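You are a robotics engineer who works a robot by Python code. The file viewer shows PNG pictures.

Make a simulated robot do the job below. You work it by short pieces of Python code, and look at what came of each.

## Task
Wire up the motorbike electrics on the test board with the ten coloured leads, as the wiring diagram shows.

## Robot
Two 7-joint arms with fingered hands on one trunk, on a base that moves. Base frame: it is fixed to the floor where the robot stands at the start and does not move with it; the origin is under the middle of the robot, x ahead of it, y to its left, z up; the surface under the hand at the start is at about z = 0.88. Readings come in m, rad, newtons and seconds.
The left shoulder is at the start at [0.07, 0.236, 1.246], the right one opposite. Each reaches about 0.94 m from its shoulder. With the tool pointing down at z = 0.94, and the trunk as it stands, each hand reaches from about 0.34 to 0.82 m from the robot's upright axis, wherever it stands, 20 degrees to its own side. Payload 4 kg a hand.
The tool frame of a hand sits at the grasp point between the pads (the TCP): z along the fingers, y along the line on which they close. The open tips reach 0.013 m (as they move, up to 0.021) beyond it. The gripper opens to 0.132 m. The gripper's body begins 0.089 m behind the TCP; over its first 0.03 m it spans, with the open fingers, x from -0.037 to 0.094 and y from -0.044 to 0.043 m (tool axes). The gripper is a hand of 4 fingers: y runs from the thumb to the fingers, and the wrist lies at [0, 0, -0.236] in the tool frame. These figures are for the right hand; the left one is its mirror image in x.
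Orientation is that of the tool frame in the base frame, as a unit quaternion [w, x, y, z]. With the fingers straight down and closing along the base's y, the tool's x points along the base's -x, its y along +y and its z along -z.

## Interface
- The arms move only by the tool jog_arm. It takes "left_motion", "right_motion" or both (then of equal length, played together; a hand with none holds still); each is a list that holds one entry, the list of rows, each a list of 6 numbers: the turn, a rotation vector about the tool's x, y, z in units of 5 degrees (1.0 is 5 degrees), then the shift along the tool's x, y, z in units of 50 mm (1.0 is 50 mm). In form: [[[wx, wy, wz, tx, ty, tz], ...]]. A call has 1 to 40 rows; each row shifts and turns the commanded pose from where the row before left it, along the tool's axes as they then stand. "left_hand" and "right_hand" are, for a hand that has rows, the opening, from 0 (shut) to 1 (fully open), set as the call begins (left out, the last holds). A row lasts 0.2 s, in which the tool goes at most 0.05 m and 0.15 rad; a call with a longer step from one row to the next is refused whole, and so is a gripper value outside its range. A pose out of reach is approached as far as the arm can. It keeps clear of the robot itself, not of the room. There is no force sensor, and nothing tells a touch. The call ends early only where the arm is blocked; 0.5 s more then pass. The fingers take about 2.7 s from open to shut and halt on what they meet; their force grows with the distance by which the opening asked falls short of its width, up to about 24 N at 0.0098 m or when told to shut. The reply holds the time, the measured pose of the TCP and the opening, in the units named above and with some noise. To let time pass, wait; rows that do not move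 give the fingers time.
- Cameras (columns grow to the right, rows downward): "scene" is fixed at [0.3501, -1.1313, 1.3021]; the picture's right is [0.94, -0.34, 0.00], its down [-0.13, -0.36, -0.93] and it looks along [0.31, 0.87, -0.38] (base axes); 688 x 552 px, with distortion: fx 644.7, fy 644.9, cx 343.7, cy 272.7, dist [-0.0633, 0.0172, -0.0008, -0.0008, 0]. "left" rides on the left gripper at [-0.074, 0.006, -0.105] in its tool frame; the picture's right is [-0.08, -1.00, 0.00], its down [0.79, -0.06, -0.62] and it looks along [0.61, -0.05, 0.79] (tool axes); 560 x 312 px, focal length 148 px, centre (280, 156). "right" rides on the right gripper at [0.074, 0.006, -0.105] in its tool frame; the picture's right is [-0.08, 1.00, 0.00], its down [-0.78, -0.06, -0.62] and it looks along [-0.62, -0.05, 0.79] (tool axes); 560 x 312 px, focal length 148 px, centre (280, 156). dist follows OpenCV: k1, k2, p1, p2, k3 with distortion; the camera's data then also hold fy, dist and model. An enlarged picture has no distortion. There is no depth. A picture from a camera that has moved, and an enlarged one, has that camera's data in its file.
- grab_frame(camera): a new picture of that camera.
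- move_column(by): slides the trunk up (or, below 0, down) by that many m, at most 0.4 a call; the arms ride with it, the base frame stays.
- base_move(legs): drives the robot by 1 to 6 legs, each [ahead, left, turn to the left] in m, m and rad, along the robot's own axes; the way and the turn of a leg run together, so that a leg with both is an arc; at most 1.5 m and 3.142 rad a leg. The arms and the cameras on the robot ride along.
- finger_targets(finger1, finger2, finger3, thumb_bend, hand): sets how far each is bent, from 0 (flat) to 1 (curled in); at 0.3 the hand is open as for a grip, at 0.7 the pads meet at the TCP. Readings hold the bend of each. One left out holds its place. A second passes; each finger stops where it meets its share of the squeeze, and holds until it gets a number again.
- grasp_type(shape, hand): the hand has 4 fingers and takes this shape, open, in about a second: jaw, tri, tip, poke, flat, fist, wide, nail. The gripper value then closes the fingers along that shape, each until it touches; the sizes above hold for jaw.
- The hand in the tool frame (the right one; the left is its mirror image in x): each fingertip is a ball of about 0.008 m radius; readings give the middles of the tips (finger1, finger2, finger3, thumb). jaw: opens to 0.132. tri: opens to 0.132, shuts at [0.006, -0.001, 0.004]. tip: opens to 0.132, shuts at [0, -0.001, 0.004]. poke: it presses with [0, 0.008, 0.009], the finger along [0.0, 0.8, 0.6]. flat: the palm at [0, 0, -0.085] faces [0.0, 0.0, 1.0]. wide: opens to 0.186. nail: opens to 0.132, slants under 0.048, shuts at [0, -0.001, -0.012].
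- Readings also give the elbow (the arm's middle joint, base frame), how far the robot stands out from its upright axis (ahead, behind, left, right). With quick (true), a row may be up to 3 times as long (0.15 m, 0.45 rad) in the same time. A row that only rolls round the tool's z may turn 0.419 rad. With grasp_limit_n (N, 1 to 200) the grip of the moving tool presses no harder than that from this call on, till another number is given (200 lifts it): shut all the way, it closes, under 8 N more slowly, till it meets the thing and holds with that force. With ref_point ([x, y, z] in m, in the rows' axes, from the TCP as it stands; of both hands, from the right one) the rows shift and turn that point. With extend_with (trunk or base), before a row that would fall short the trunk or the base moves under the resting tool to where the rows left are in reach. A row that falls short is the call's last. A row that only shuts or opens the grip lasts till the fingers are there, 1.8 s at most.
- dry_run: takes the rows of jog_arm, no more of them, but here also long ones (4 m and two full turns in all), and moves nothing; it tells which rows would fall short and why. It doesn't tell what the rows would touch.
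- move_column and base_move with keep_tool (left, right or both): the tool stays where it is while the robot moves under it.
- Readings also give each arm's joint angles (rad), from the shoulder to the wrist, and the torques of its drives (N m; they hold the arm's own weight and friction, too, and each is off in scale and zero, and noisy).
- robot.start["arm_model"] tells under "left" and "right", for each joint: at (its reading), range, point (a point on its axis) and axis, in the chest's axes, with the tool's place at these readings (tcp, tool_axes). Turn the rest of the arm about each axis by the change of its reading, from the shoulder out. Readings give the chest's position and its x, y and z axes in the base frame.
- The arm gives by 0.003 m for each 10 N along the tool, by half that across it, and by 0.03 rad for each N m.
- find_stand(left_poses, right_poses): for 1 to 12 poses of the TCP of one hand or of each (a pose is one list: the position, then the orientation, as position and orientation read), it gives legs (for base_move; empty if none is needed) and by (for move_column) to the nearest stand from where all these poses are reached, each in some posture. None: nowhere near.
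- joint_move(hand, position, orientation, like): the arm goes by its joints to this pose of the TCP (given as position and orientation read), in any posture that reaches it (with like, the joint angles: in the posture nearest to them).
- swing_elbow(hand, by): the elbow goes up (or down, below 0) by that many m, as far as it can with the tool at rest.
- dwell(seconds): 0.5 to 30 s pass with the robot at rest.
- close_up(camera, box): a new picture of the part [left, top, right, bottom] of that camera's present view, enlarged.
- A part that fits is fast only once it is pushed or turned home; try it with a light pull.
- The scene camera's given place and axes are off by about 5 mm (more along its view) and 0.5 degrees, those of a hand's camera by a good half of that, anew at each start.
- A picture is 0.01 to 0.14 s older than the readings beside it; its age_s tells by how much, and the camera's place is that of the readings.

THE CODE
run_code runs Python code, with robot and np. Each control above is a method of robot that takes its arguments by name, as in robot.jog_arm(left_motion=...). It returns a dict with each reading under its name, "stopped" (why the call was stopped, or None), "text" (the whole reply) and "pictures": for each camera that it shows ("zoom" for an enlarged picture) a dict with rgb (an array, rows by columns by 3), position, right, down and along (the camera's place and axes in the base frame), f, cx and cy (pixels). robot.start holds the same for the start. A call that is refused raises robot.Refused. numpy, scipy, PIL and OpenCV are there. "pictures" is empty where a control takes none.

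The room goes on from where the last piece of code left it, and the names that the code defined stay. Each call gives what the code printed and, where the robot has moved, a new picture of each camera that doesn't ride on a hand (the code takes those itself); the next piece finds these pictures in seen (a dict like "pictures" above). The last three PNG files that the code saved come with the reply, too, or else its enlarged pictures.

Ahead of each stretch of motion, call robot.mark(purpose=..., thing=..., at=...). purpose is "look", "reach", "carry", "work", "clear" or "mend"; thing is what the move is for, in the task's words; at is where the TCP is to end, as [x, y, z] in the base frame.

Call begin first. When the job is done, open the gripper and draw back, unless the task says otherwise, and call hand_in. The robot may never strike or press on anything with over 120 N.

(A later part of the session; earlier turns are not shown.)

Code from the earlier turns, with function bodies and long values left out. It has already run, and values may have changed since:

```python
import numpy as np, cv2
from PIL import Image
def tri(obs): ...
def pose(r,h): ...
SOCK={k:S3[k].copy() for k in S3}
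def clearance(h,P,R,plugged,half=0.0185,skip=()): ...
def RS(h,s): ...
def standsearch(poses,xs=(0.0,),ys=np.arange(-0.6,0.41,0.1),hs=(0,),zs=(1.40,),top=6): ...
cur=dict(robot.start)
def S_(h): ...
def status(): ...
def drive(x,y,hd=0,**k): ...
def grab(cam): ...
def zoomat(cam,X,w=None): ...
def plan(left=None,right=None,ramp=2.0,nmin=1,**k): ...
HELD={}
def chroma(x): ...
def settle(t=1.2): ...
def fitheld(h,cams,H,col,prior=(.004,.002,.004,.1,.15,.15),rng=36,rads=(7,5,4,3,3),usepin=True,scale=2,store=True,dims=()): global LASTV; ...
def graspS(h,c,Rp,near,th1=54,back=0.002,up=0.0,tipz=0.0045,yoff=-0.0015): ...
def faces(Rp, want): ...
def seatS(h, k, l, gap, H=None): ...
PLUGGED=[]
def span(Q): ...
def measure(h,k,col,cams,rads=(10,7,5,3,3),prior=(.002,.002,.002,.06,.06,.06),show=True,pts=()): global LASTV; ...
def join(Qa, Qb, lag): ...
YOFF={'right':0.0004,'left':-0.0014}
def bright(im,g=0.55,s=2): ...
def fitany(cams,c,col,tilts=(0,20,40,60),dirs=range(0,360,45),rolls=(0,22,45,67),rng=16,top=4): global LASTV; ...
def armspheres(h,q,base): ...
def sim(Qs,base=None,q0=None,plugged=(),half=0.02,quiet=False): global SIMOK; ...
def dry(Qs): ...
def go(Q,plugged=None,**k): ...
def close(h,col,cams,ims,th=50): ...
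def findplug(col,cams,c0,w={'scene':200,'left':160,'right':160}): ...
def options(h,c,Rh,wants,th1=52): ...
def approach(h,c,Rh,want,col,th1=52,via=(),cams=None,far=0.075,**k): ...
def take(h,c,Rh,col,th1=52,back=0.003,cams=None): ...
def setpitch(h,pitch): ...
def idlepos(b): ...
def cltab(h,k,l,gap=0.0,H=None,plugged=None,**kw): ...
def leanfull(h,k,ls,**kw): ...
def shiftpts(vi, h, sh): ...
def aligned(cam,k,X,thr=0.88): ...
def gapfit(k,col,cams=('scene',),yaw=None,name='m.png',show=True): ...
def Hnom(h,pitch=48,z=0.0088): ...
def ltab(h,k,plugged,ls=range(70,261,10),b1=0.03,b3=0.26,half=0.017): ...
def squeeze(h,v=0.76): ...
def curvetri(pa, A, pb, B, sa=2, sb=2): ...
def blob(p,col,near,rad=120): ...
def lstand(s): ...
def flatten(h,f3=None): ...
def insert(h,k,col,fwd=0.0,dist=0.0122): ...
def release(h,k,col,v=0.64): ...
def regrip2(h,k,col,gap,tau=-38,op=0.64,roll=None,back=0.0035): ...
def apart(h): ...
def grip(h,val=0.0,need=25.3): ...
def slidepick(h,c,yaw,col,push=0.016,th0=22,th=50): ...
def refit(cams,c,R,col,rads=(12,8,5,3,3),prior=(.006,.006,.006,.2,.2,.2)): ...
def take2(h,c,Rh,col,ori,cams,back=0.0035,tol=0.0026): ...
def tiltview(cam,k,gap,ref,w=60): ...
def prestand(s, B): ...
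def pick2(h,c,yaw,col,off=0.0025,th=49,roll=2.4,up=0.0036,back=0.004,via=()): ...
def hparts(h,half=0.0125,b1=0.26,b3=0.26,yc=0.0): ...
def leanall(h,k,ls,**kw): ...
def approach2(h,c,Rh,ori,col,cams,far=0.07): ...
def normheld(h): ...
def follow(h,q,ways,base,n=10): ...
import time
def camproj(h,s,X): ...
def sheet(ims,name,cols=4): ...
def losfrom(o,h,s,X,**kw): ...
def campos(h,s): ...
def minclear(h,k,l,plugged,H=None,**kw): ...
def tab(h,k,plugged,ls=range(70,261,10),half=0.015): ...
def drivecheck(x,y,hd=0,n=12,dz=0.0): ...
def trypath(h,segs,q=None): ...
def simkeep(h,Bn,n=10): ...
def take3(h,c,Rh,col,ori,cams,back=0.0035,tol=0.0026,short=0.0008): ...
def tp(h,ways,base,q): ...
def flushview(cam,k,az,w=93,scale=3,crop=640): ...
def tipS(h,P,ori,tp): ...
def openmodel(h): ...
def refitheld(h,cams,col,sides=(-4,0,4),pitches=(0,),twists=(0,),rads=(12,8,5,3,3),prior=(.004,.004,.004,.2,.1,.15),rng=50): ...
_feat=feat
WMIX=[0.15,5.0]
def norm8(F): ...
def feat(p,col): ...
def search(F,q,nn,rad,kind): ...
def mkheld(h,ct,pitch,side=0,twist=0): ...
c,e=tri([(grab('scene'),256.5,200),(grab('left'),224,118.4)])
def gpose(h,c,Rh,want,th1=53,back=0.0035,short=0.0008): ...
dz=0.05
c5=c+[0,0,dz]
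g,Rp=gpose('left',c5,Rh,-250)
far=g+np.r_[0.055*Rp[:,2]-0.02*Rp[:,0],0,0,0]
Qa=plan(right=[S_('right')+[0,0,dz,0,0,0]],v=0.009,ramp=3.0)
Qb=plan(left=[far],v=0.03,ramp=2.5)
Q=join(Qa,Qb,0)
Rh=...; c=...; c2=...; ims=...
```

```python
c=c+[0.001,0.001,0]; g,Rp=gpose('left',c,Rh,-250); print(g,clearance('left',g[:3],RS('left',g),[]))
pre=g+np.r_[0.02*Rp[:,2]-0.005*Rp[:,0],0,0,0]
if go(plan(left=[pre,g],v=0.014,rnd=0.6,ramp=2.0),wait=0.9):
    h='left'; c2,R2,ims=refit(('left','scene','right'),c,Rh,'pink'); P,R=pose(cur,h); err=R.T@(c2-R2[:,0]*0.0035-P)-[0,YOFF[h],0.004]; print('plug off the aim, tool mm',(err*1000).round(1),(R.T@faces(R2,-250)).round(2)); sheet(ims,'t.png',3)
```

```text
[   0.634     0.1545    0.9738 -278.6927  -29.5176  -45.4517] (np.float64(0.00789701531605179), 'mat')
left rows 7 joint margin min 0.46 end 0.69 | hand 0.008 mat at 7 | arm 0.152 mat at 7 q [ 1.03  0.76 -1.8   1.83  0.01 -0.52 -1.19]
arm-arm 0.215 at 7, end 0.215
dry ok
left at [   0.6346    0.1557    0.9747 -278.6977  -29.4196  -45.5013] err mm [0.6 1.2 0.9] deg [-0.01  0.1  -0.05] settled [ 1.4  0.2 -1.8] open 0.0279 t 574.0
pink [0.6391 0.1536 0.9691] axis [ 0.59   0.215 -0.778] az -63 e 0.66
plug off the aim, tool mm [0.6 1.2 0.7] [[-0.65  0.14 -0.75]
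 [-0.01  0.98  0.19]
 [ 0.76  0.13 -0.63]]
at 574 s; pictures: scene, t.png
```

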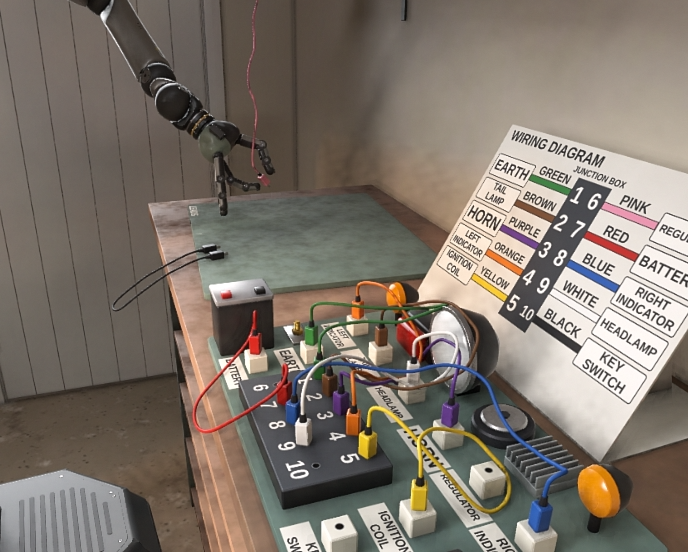

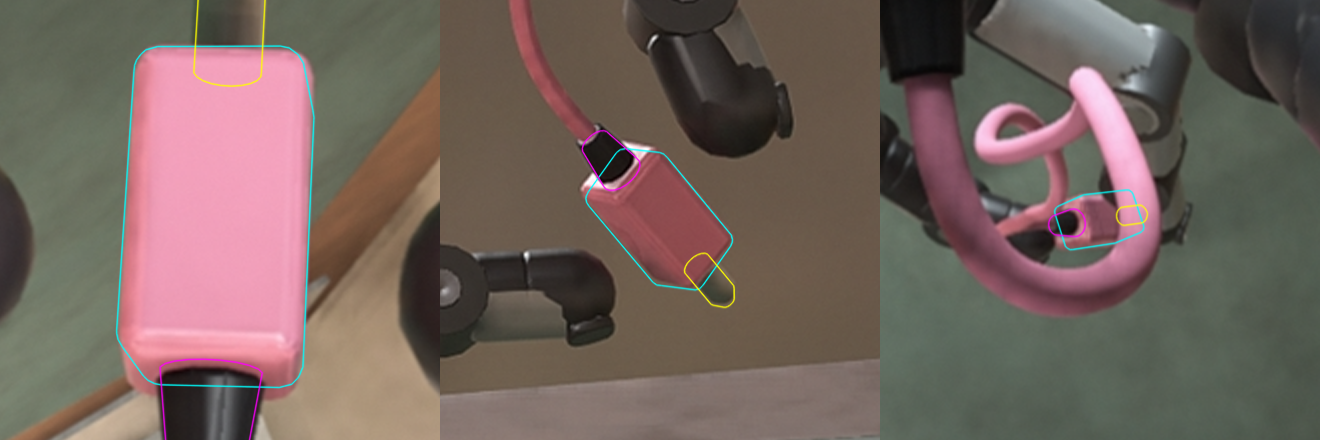

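```python
h='left'; ok=grip(h,0.0,need=25.5)
ims=fitheld(h,('left','scene'),mkheld(h,(-2.2,-0.3,6),54,0),'pink',rng=24,prior=(.003,.003,.003,.1,.08,.1)); normheld(h)
ims+=fitheld('right',('right',),mkheld('right',(-1.5,0,9.5),49,-4),'pink',rng=20,rads=(5,4,3,3),prior=(.003,.003,.003,.1,.05,.1)); normheld('right'); sheet(ims,'t.png',3)
for b1,b3 in((0.26,0.26),(0.03,0.26),(0.03,0.03)):
    print(b1,b3); leanall('left','6',range(120,161,5),b1=b1,b3=b3,half=0.0125)
for b1,b3 in((0.26,0.26),(0.03,0.03)):
    print(b1,b3); leanall('right','REG',range(150,211,10),b1=b1,b3=b3,half=0.0125)
```

```text
left open 0.0113 tips [[0.0004, 0.0096, 0.0036], [-0.0001, -0.0131, 0.0015]] t 575.9
left apart 22.8 [0.13, 0.69, 0.12, 0.66] t 575.9
pink left c [0.6361 0.1581 0.9717] axis [ 0.6126  0.1861 -0.7682] | in tool mm [-4.9 -1.1  1.9] pitch 51.6 side -1.4 offs [[-0.0, 0.0, -0.0]] e 0.51 []
pink right c [0.6099 0.1626 1.3412] axis [-0.293   0.9561  0.0072] | in tool mm [-1.8 -1.3  9.9] pitch 47.7 side -4.0 offs [] e 0.45 []
0.26 0.26
l 6 120 f2 9p7 th 12p1 body 12bat
l 6 125 f2 8p7 th 14p1 f1 19board
l 6 130 f2 7p7 th 17p1 f1 17board
l 6 135 f2 6p7 th 18p1 f1 16board
l 6 140 f2 5p7 th 19pBAT f1 13jb f3 16p8
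l 6 145 f2 3p7 th 18pBAT f1 8jb f3 10p8
l 6 150 f2 1p7 th 17pBAT f1 3jb f3 4p8
l 6 155 f2 -1p7 th 17pBAT f1 -3jb f3 0p8
l 6 160 f2 -4p7 th 18pBAT f1 -7jb f3 -3p8
0.03 0.26
l 6 120 f2 9p7 th 12p1 body 12bat
l 6 125 f2 8p7 th 14p1
l 6 130 f2 7p7 th 17p1
l 6 135 f2 6p7 th 18p1
l 6 140 f2 5p7 th 19pBAT f3 16p8
l 6 145 f2 3p7 th 18pBAT f3 10p8
l 6 150 f2 1p7 th 17pBAT f3 4p8
l 6 155 f2 -1p7 th 17pBAT f1 18jb f3 0p8
l 6 160 f2 -4p7 th 18pBAT f1 11jb f3 -3p8
0.03 0.03
l 6 120 f2 9p7 th 12p1 body 12bat
l 6 125 f2 8p7 th 14p1
l 6 130 f2 7p7 th 17p1
l 6 135 f2 6p7 th 18p1
l 6 140 f2 5p7 th 19pBAT
l 6 145 f2 3p7 th 18pBAT
l 6 150 f2 1p7 th 17pBAT
l 6 155 f2 -1p7 th 17pBAT f1 18jb f3 18p9
l 6 160 f2 -4p7 th 18pBAT f1 11jb f3 9p9
0.26 0.26
r REG 150 th 7pRIND f1 10jb f3 19pHORN body 19key
r REG 160 th 13pRIND f1 14p5 f3 7pHORN body 18key
r REG 170 th 18pRIND f1 15p5 f3 -5pHORN
r REG 180 f1 7sHORN f3 -4pHORN
r REG 190 f1 -3pHORN f3 5pHORN
r REG 200 th 16pCOIL f1 -10pHORN f3 13pHORN body 13p5
r REG 210 f2 17pHORN th 13pCOIL f1 -12pHORN body 10p4
0.03 0.03
r REG 150 th 7pRIND f1 -6p5 body 19key
r REG 160 th 13pRIND f1 3p5 body 18key
r REG 170 th 18pRIND f1 10p5
r REG 180 f1 17p5 f3 16pHORN
r REG 190 f1 19pHORN f3 15head
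r REG 200 th 16pCOIL f1 12pHORN f3 6head body 13p5
r REG 210 f2 17pHORN th 13pCOIL f1 9pHORN f3 12head body 10p4
at 576 s; pictures: scene, t.png
```

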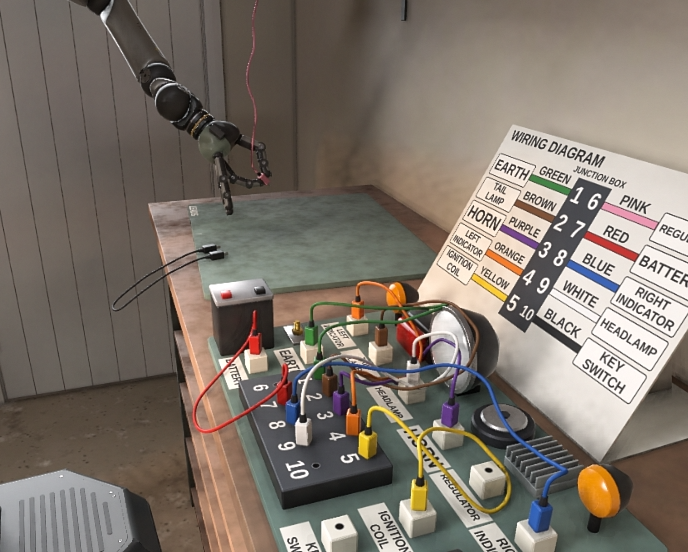

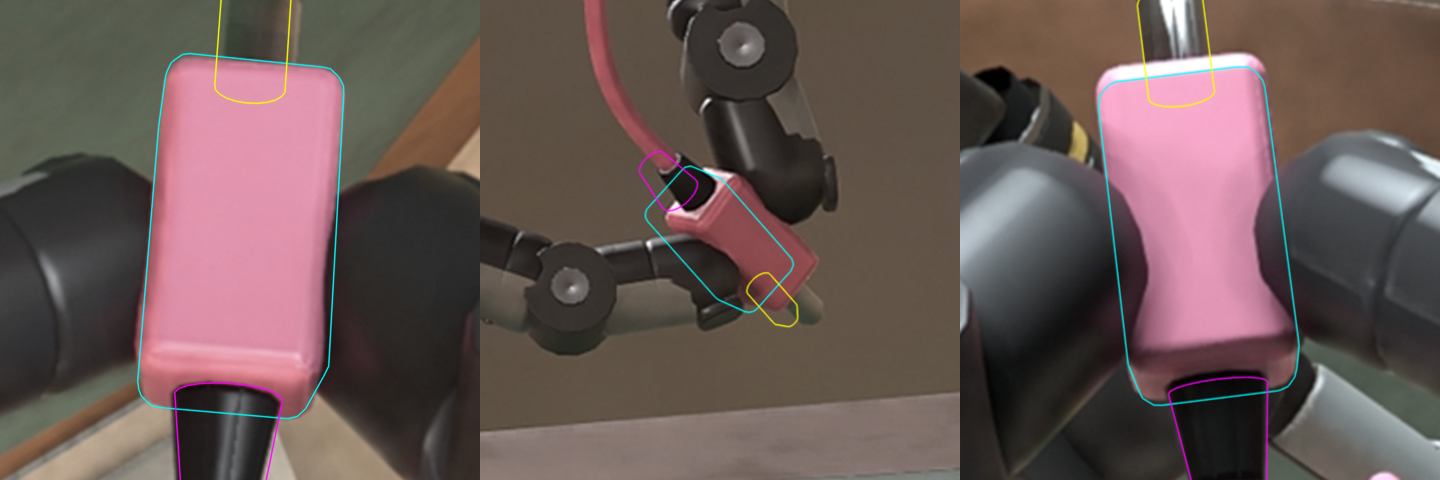

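```python
def feat(p,col):
    if col not in('white','black','pink'): return _feat(p,col)
    im=cv2.GaussianBlur(p['rgb'].astype(np.float32),(0,0),0.9); I=np.log(im.mean(2)+12); ch=chroma(im)
    s=I*WMIX[0]+ch@np.array([1,-0.3,-0.7],np.float32)*WMIX[1] if col=='white' else (-I if col=='black' else _feat(p,col)[...,0])
    return np.concatenate([np.stack([s,I],-1),ch*(1.5 if col=='pink' else 3.5)],-1).astype(np.float32)
ims=fitheld('left',('left','scene'),mkheld('left',(-2.6,-1,5),53,-1),'pink',rng=0,rads=(6,4,3,3),prior=(.003,.003,.003,.1,.06,.1)); normheld('left')
ims+=fitheld('right',('right',),mkheld('right',(-0.3,-1,9.3),48,-4),'pink',rng=0,rads=(5,4,3,3),prior=(.003,.003,.003,.1,.05,.1)); normheld('right'); sheet(ims,'t.png',3)
gL=seatS('left','6',127,0); gR=seatS('right','REG',182,0); print(gL,gR)
leanall('left','6',(122,127,132),b1=0.26,b3=0.26,half=0.0125); leanall('right','REG',(175,182,190),b1=0.03,b3=0.03,half=0.0125)
o=standsearch([('left',gL),('right',gR)],xs=(-0.02,0.05),ys=(-0.58,-0.5,-0.42),hs=(0,-10,-20),zs=(1.43,),top=8)
```

```text
pink left c [0.6364 0.1576 0.9717] axis [ 0.6469  0.1574 -0.7462] | in tool mm [-4.6 -1.2  2.3] pitch 53.8 side -3.3 offs [[0.1, 0.0, 0.2]] e 0.53 []
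pink right c [0.61   0.1626 1.3442] axis [-0.2891  0.9535 -0.0852] | in tool mm [ 0.4 -1.2  8. ] pitch 53.0 side -3.8 offs [] e 0.51 []
[   0.49     -0.5361    0.9336 -234.2221  -36.127     4.0542] [  0.6303  -0.7347   0.9356 176.8369 -36.9054  -4.7847]
l 6 122 f2 10p7 th 10p1 body 4bat
l 6 127 f2 9p7 th 13p1 body 14bat
l 6 132 f2 8p7 th 15p1
r REG 175 f3 17pHORN
r REG 182 f3 16pHORN
r REG 190 f1 16pHORN f3 10head
(0.8, -0.02, -0.42, -10, 1.43, [0.8, 0.97])
(0.79, -0.02, -0.5, 0, 1.43, [0.79, 0.94])
(0.76, -0.02, -0.58, 0, 1.43, [0.76, 0.91])
(0.74, 0.05, -0.42, 0, 1.43, [0.75, 0.74])
(0.73, -0.02, -0.42, 0, 1.43, [0.73, 0.97])
(0.7, -0.02, -0.5, -10, 1.43, [0.7, 0.94])
(0.67, -0.02, -0.42, -20, 1.43, [0.67, 0.82])
(0.64, 0.05, -0.5, 0, 1.43, [0.64, 0.71])
at 576 s; pictures: t.png
```

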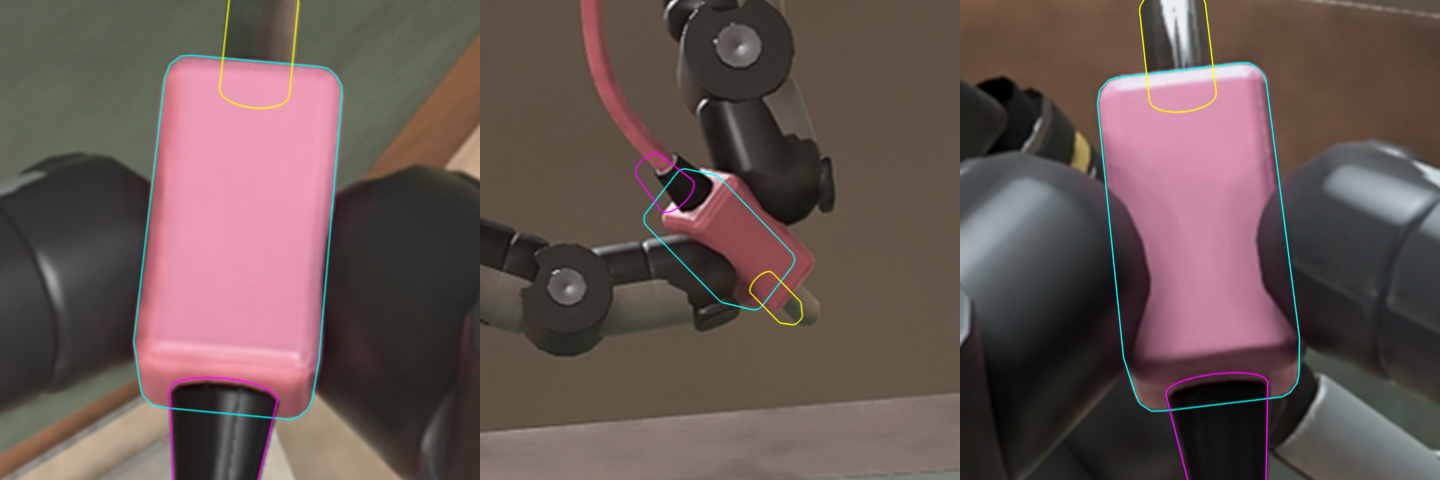

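```python
HELD['left']=mkheld('left',(-4,-1.1,3.2),53.8,-2.5)
B=(-0.01,-0.46,-5)
cR=np.r_[0.60,-0.70,1.14,gR[3:]]; cL=np.r_[0.52,-0.49,1.14,-234,-34,3]
pR=prestand(cR,B); pL=prestand(cL,B); print(pR,pL)
sL=S_('left'); sR=S_('right')
wr=np.r_[0.645,0.03,1.27,130,15,-1]; wl=np.r_[0.625,0.16,1.04,-255,-32,-22]
Q=plan(left=[wl,pL],right=[wr,pR],v=0.04,rnd=1.0,ramp=2.5); span(Q); qq=sim(Q,plugged=PLUGGED); dry(Q)
bb=(B[0],B[1],np.radians(B[2]),1.43)
print(tp('right',[cR,gR],bb,qq['right'])[:3],tp('left',[cL,gL],bb,qq['left'])[:3])
```

```text
[  0.7169  -0.0664   1.14   186.9488 -36.9054  -4.7847] [   0.6012    0.1263    1.14   -223.8881  -34.        3.    ]
span [0.36 0.36 0.34 0.32 0.31 0.29 0.28 0.27 0.26 0.25 0.24 0.23 0.22 0.21 0.21 0.22 0.22 0.23 0.23]
left rows 18 joint margin min 0.40 end 0.40 | hand 0.009 mat at 0 | arm 0.153 mat at 0 q [ 1.4   0.68 -1.45  2.02 -1.06 -0.3   0.33]
right rows 18 joint margin min 0.13 end 0.50 | hand 0.042 shelf at 5 | arm 0.039 shelf at 5 q [ 1.85  0.78 -2.06  1.96 -0.85 -0.45  1.01]
arm-arm 0.108 at 16, end 0.112
dry ok
(0.52, 0.58, (0.132, 'scenecam')) (0.5, 0.77, (0.269, 'shelf'))
at 576 s; pictures: scene
```

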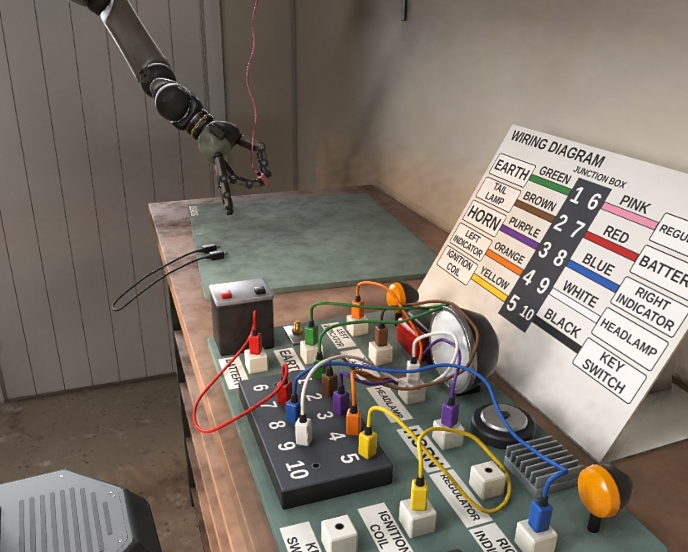

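```python
cR=np.r_[0.585,-0.70,1.14,gR[3:]]; pR=prestand(cR,B)
wr=np.r_[0.605,0.03,1.26,126,12,-1]
Q=plan(left=[wl,pL],right=[wr,pR],v=0.04,rnd=1.0,ramp=2.5); span(Q)
robot.mark(purpose='carry',thing='pink lead',at=[float(x) for x in gR[:3]])
if go(Q,wait=0.2):
    drivecheck(*B); ims=[bright(grab(k)['rgb'],0.8,1) for k in('left','right')]; sheet(ims,'t.png',2)
```

```text
span [0.36 0.36 0.34 0.32 0.3  0.29 0.28 0.26 0.25 0.24 0.23 0.22 0.21 0.21 0.21 0.21 0.21 0.22 0.22 0.22]
left rows 19 joint margin min 0.40 end 0.40 | hand 0.009 mat at 0 | arm 0.153 mat at 0 q [ 1.4   0.68 -1.44  2.02 -1.07 -0.3   0.33]
right rows 19 joint margin min 0.14 end 0.50 | hand 0.070 shelf at 3 | arm 0.066 shelf at 3 q [ 1.85  0.8  -2.05  2.01 -0.87 -0.48  1.03]
arm-arm 0.097 at 12, end 0.102
dry ok
left at [   0.6009    0.1275    1.1397 -223.8194  -34.2356    2.6898] err mm [-0.3  1.2 -0.3] deg [ 0.07 -0.24 -0.31] settled [0.5 0.9 0.3] open 0.0113 t 580.9
right at [  0.7006  -0.0691   1.1391 186.4729 -36.7715  -5.2114] err mm [-1.5 -0.1 -0.9] deg [-0.48  0.13 -0.43] settled [-0.9 -1.4 -0.2] open 0.0057 t 580.9
[('left', (0.143, 'bat', 0.75)), ('right', (0.135, 'head', 0.67))]
at 581 s; pictures: scene, t.png
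```

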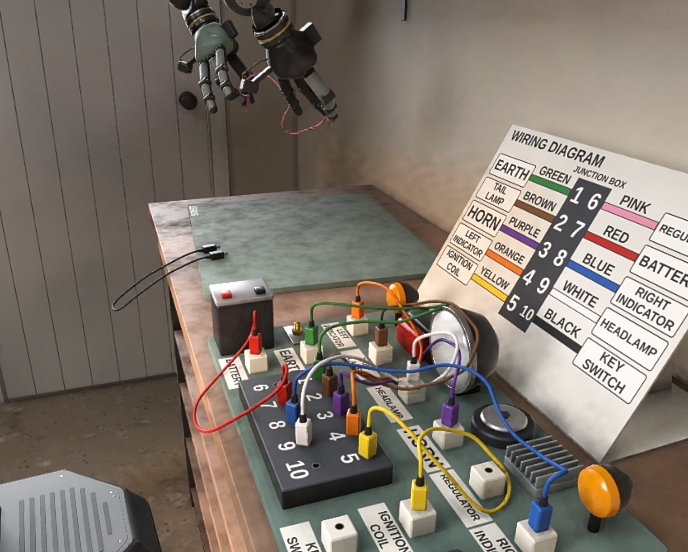

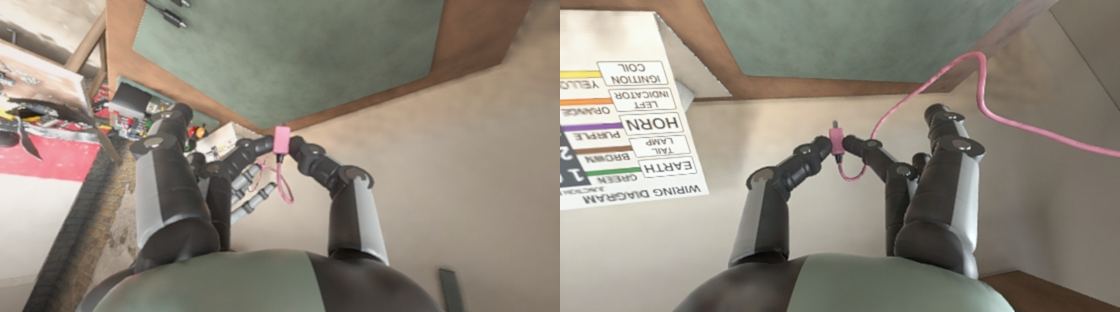

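```python
r=drive(*B); print(r.get('stopped')); settle(0.6); status(); print(cur['right_bend'],cur['left_bend'])
ims=fitheld('right',('right','scene'),HELD['right'],'pink',rng=0,rads=(10,6,4,3,3),prior=(.003,.003,.003,.1,.06,.08)); normheld('right')
ims+=fitheld('left',('left','scene'),HELD['left'],'pink',rng=0,rads=(10,6,4,3,3),prior=(.003,.003,.003,.1,.06,.08)); normheld('left'); sheet(ims,'t.png',4)
PA=zoomat('right',SOCK['REG']+[-0.02,0,0.02],170); PB=zoomat('scene',SOCK['REG']+[-0.02,-0.0,0.02],260)
Image.fromarray(bright(PA['rgb'],0.8,2)).save('m.png'); Image.fromarray(bright(PB['rgb'],0.7,2)).save('u.png')
```

```text
None
t 584.2 base [-0.0156, -0.4665, -0.087] chest [-0.0083, -0.4657, 1.4319]
left [   0.5229   -0.4937    1.1389 -233.7203  -34.2338    2.7541] open 0.0113 q [ 1.6   0.69 -1.71  2.05 -0.89 -0.26  0.41]
right [  0.5887  -0.7048   1.1398 176.6618 -36.7776  -4.9524] open 0.0057 q [ 1.95  0.76 -2.19  2.03 -0.78 -0.45  1.08]
[0.27, 0.68, 0.26, 0.68] [0.27, 0.69, 0.27, 0.66]
pink right c [ 0.5947 -0.7044  1.1326] axis [-0.0438  0.0143 -0.9989] | in tool mm [-0.5 -0.   9.3] pitch 50.6 side -3.2 offs [[-0.3, 0.1, -0.1]] e 0.63 []
pink left c [ 0.5224 -0.4929  1.1347] axis [-0.018   0.0681 -0.9975] | in tool mm [-3.1 -0.2  2.9] pitch 51.9 side -3.6 offs [[0.4, -0.2, -0.2]] e 0.57 []
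at 584 s; pictures: scene, t.png, m.png, u.png
```

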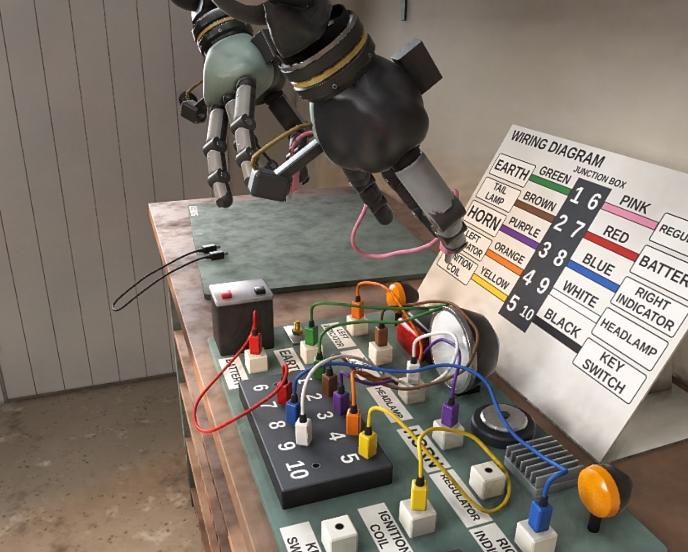

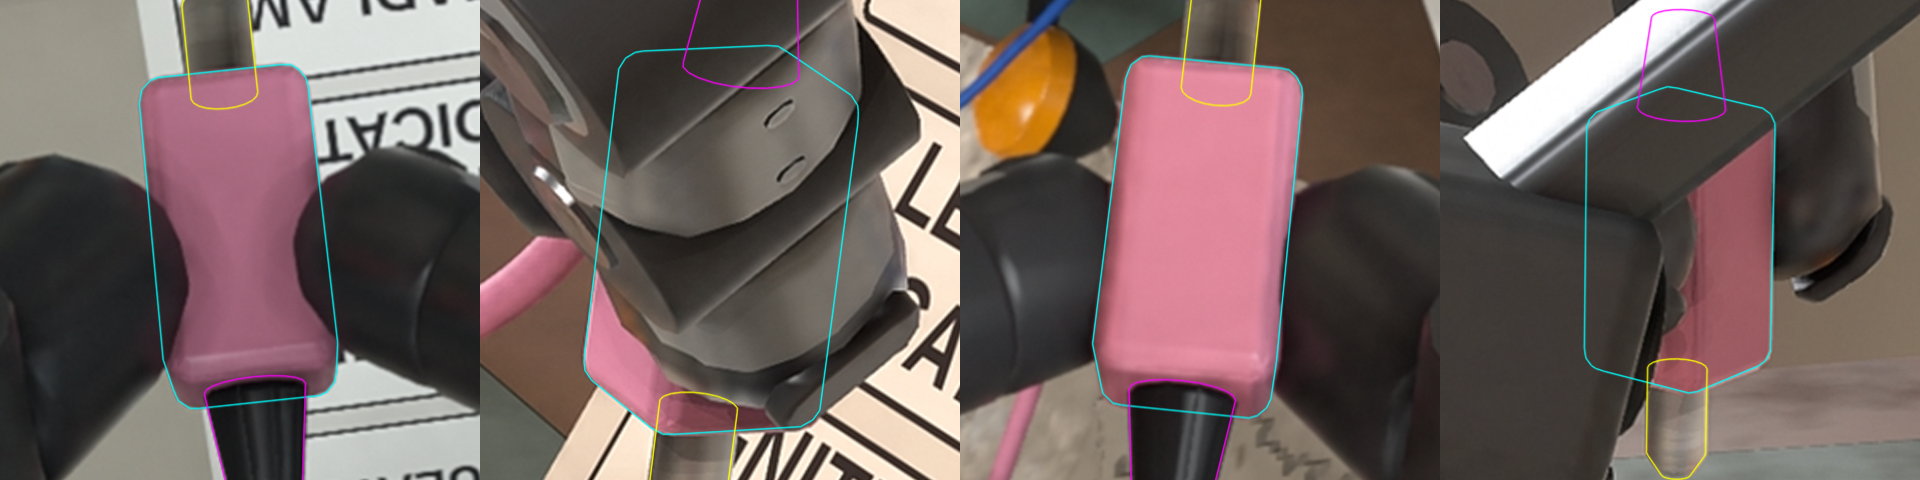

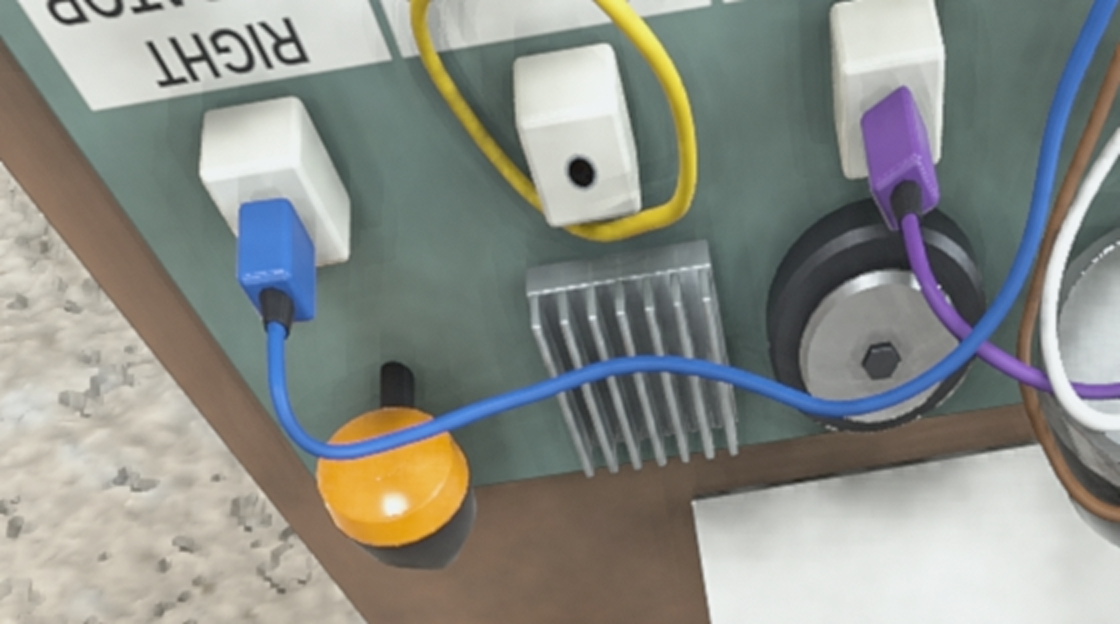

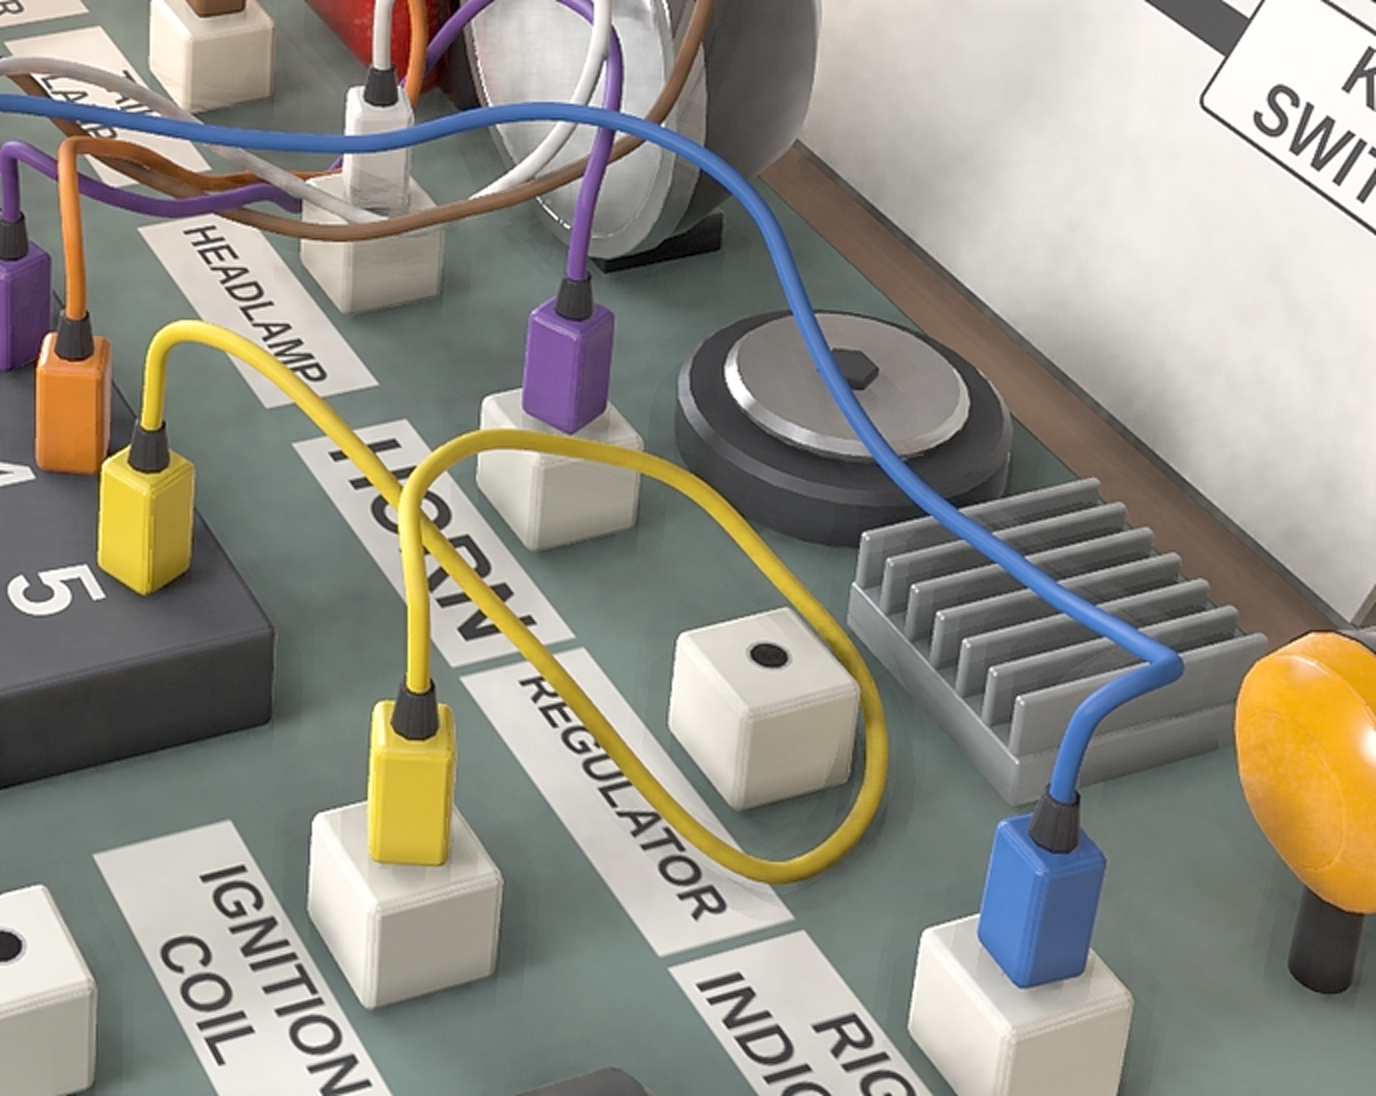

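```python
status()
```

```text
t 584.2 base [-0.0156, -0.4665, -0.087] chest [-0.0083, -0.4657, 1.4319]
left [   0.5229   -0.4937    1.1389 -233.7203  -34.2338    2.7541] open 0.0113 q [ 1.6   0.69 -1.71  2.05 -0.89 -0.26  0.41]
right [  0.5887  -0.7048   1.1398 176.6618 -36.7776  -4.9524] open 0.0057 q [ 1.95  0.76 -2.19  2.03 -0.78 -0.45  1.08]
at 584 s; pictures: none, as the robot has not moved
```

```python
ims=[bright(robot.grab_frame(camera=c)['pictures'][c]['rgb'],0.8,2) for c in('scene','left','right')]
Image.fromarray(ims[0]).save('a.png'); Image.fromarray(np.vstack(ims[1:])).save('b.png')
leanall('right','REG',(170,175,180,185,190),b1=0.03,b3=0.03,half=0.0125)
print(PLUGGED)
```

```text
r REG 170 th 18pRIND f1 14p5 f3 19pHORN
r REG 175 th 20pRIND f1 18p5 f3 16pHORN
r REG 180 f3 15pHORN
r REG 185 f3 15pHORN
r REG 190 f1 17pHORN f3 13head
['2', 'TAIL', 'HORN', '3', '4', 'LIND', '5', 'COIL', '7', 'BAT', '1', 'EARTH', '8', 'RIND', '9', 'HEAD']
at 584 s; pictures: a.png, b.png
```

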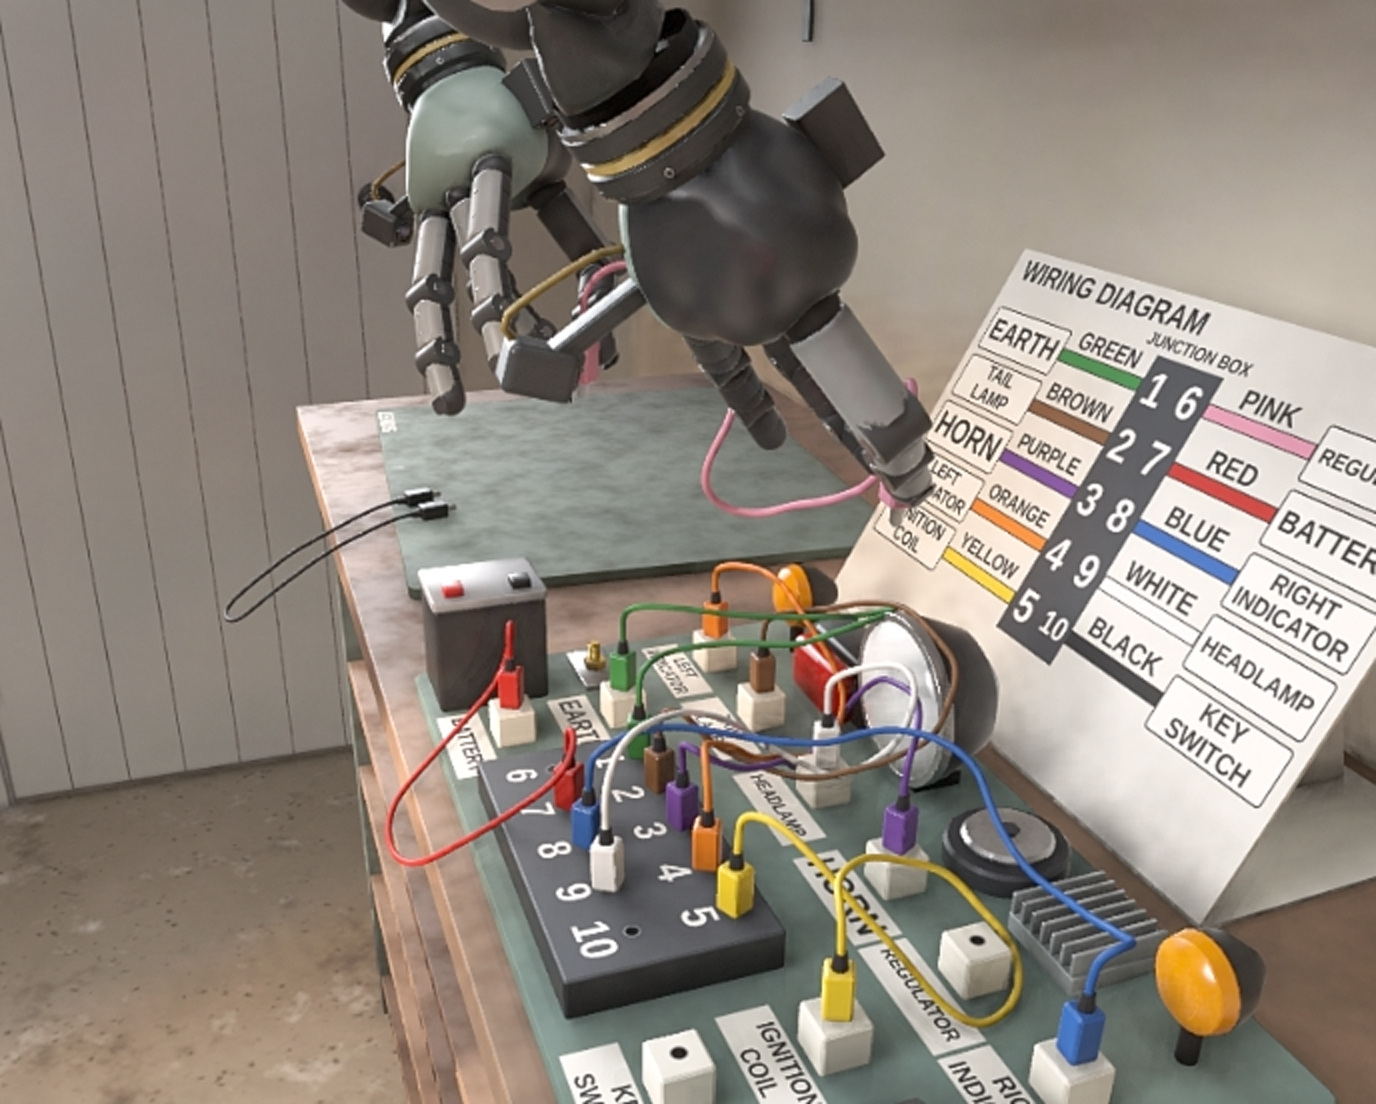

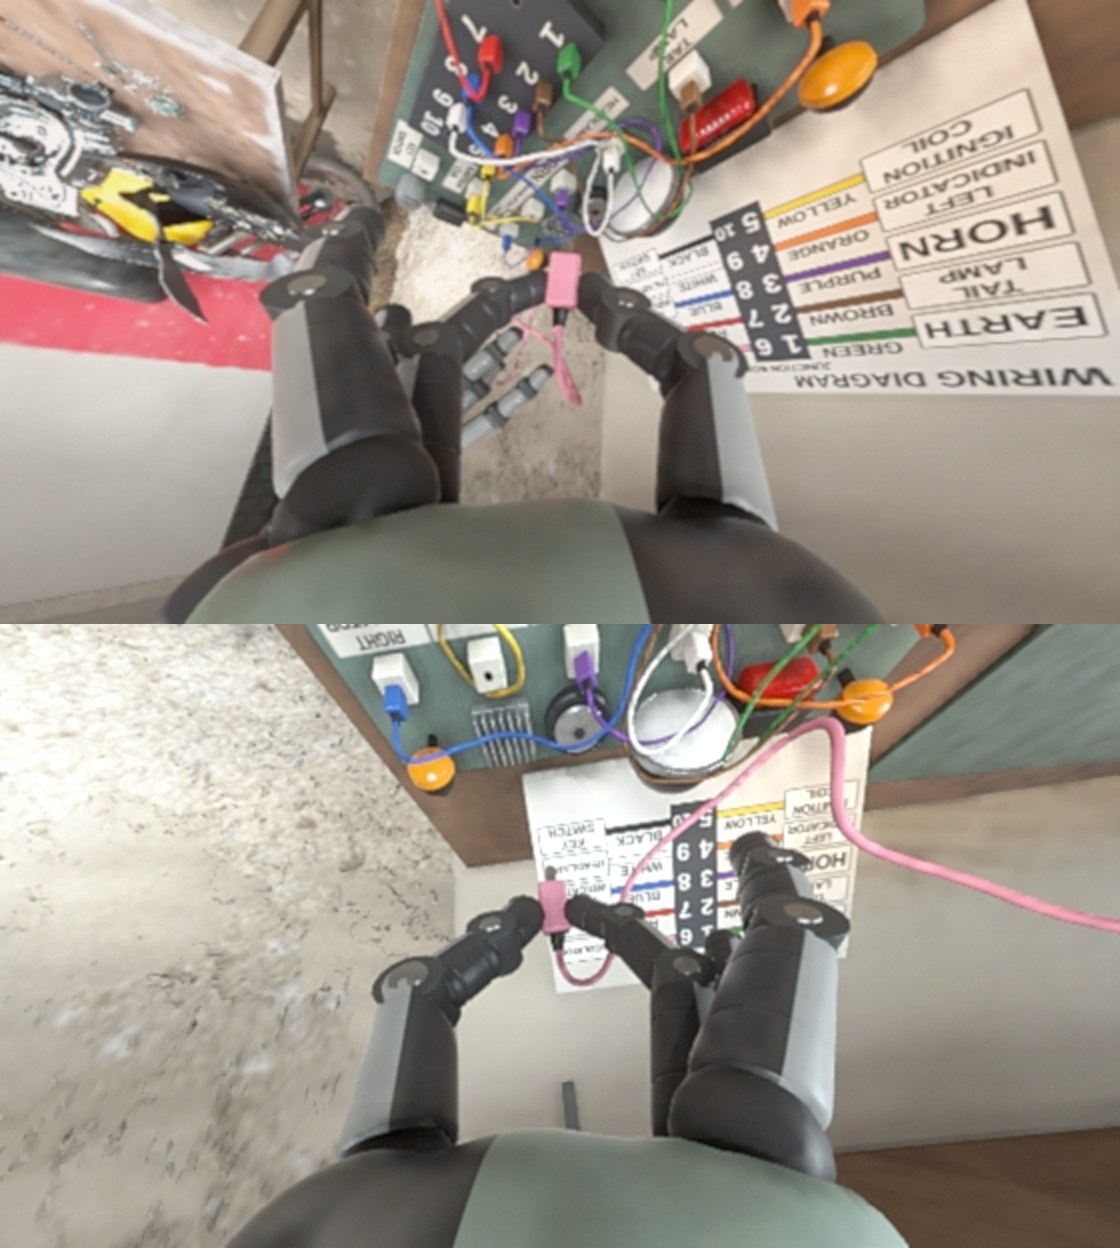

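```python
hv=seatS('right','REG',181,0.018); print(hv)
sl=S_('left').copy(); sl[:3]=[0.52,-0.55,1.07]
Q=plan(right=[hv+[0,0,0.05,0,0,0],hv],left=[sl]); sim(Q,plugged=PLUGGED); dry(Q); span(Q)
```

```text
[  0.6285  -0.736    0.9538 178.5473 -39.3282  -4.0806]
left rows 7 joint margin min 0.48 end 0.63 | hand 0.103 p7 at 7 | arm 0.208 bat at 7 q [ 1.39  0.52 -1.68  1.88 -0.83 -0.4   0.31]
right rows 7 joint margin min 0.44 end 0.62 | hand 0.007 pHORN at 7 | arm 0.121 scenecam at 7 q [ 1.3   0.77 -1.95  1.6  -0.36 -0.56  0.47]
arm-arm 0.088 at 7, end 0.088
dry ok
span [0.22 0.22 0.23 0.23 0.24 0.25 0.25 0.25]
at 584 s; pictures: scene
```

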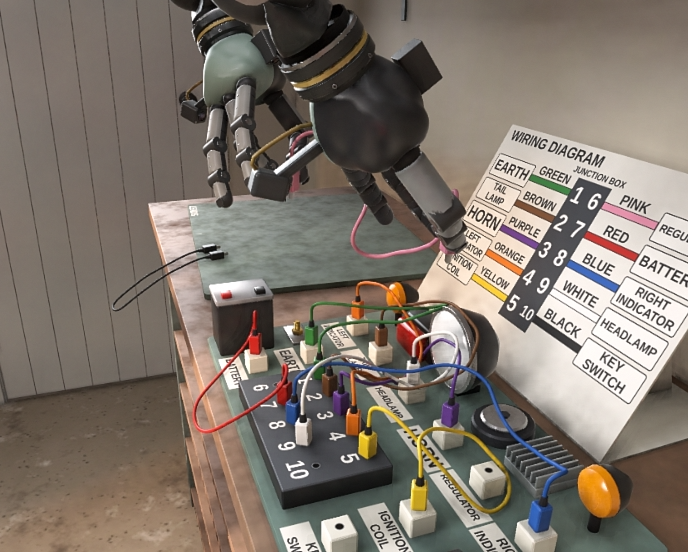

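```python
robot.mark(purpose='carry',thing='pink plug to the regulator socket',at=[float(x) for x in hv[:3]])
flatten('right',0.03)
Q=plan(right=[hv+[0,0,0.05,0,0,0],hv+[0,0,0.004,0,0,0]],left=[sl],v=0.035)
go(Q)
ims=[bright(robot.grab_frame(camera=c)['pictures'][c]['rgb'],0.8,2) for c in('left','right')]
Image.fromarray(np.vstack(ims)).save('b.png')
measure('right','REG','pink',('right','scene','left'),rads=(10,7,5,3,3),prior=(.003,.003,.003,.06,.06,.06));
```

```text
right [0.04, 0.68, 0.06, 0.68] [[0.0002, 0.0115, 0.005], [-0.0007, -0.0124, 0.0038]]
left rows 8 joint margin min 0.48 end 0.63 | hand 0.103 p7 at 8 | arm 0.208 bat at 8 q [ 1.39  0.53 -1.67  1.88 -0.84 -0.4   0.3 ]
right rows 8 joint margin min 0.44 end 0.65 | hand 0.024 pRIND at 8 | arm 0.119 scenecam at 8 q [ 1.29  0.77 -1.92  1.61 -0.39 -0.57  0.47]
arm-arm 0.085 at 0, end 0.089
dry ok
left at [   0.5216   -0.5492    1.0691 -233.7369  -34.1911    2.6269] err mm [ 1.6  0.8 -0.9] deg [-0.02  0.04 -0.13] settled [ 1.4  0.6 -0.6] open 0.0113 t 587.9
right at [  0.6297  -0.7383   0.9573 178.6626 -39.4424  -4.2898] err mm [ 1.2 -2.3 -0.5] deg [ 0.12 -0.11 -0.21] settled [ 1.1 -1.9 -0.4] open 0.1027 t 587.9
   right no hole 0.48
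   scene hole 0.94 [-0.   0.1  0. ]
   left no hole 0.44
right REG tip-hole mm [-0.1 -1.9 11.9] axis [-0.047  0.014 -0.999] gap 21.7 | in tool [-0.4  0.1  9. ] pitch 47.8 side -2.4 e 0.44
at 589 s; pictures: scene, b.png, m.png
```

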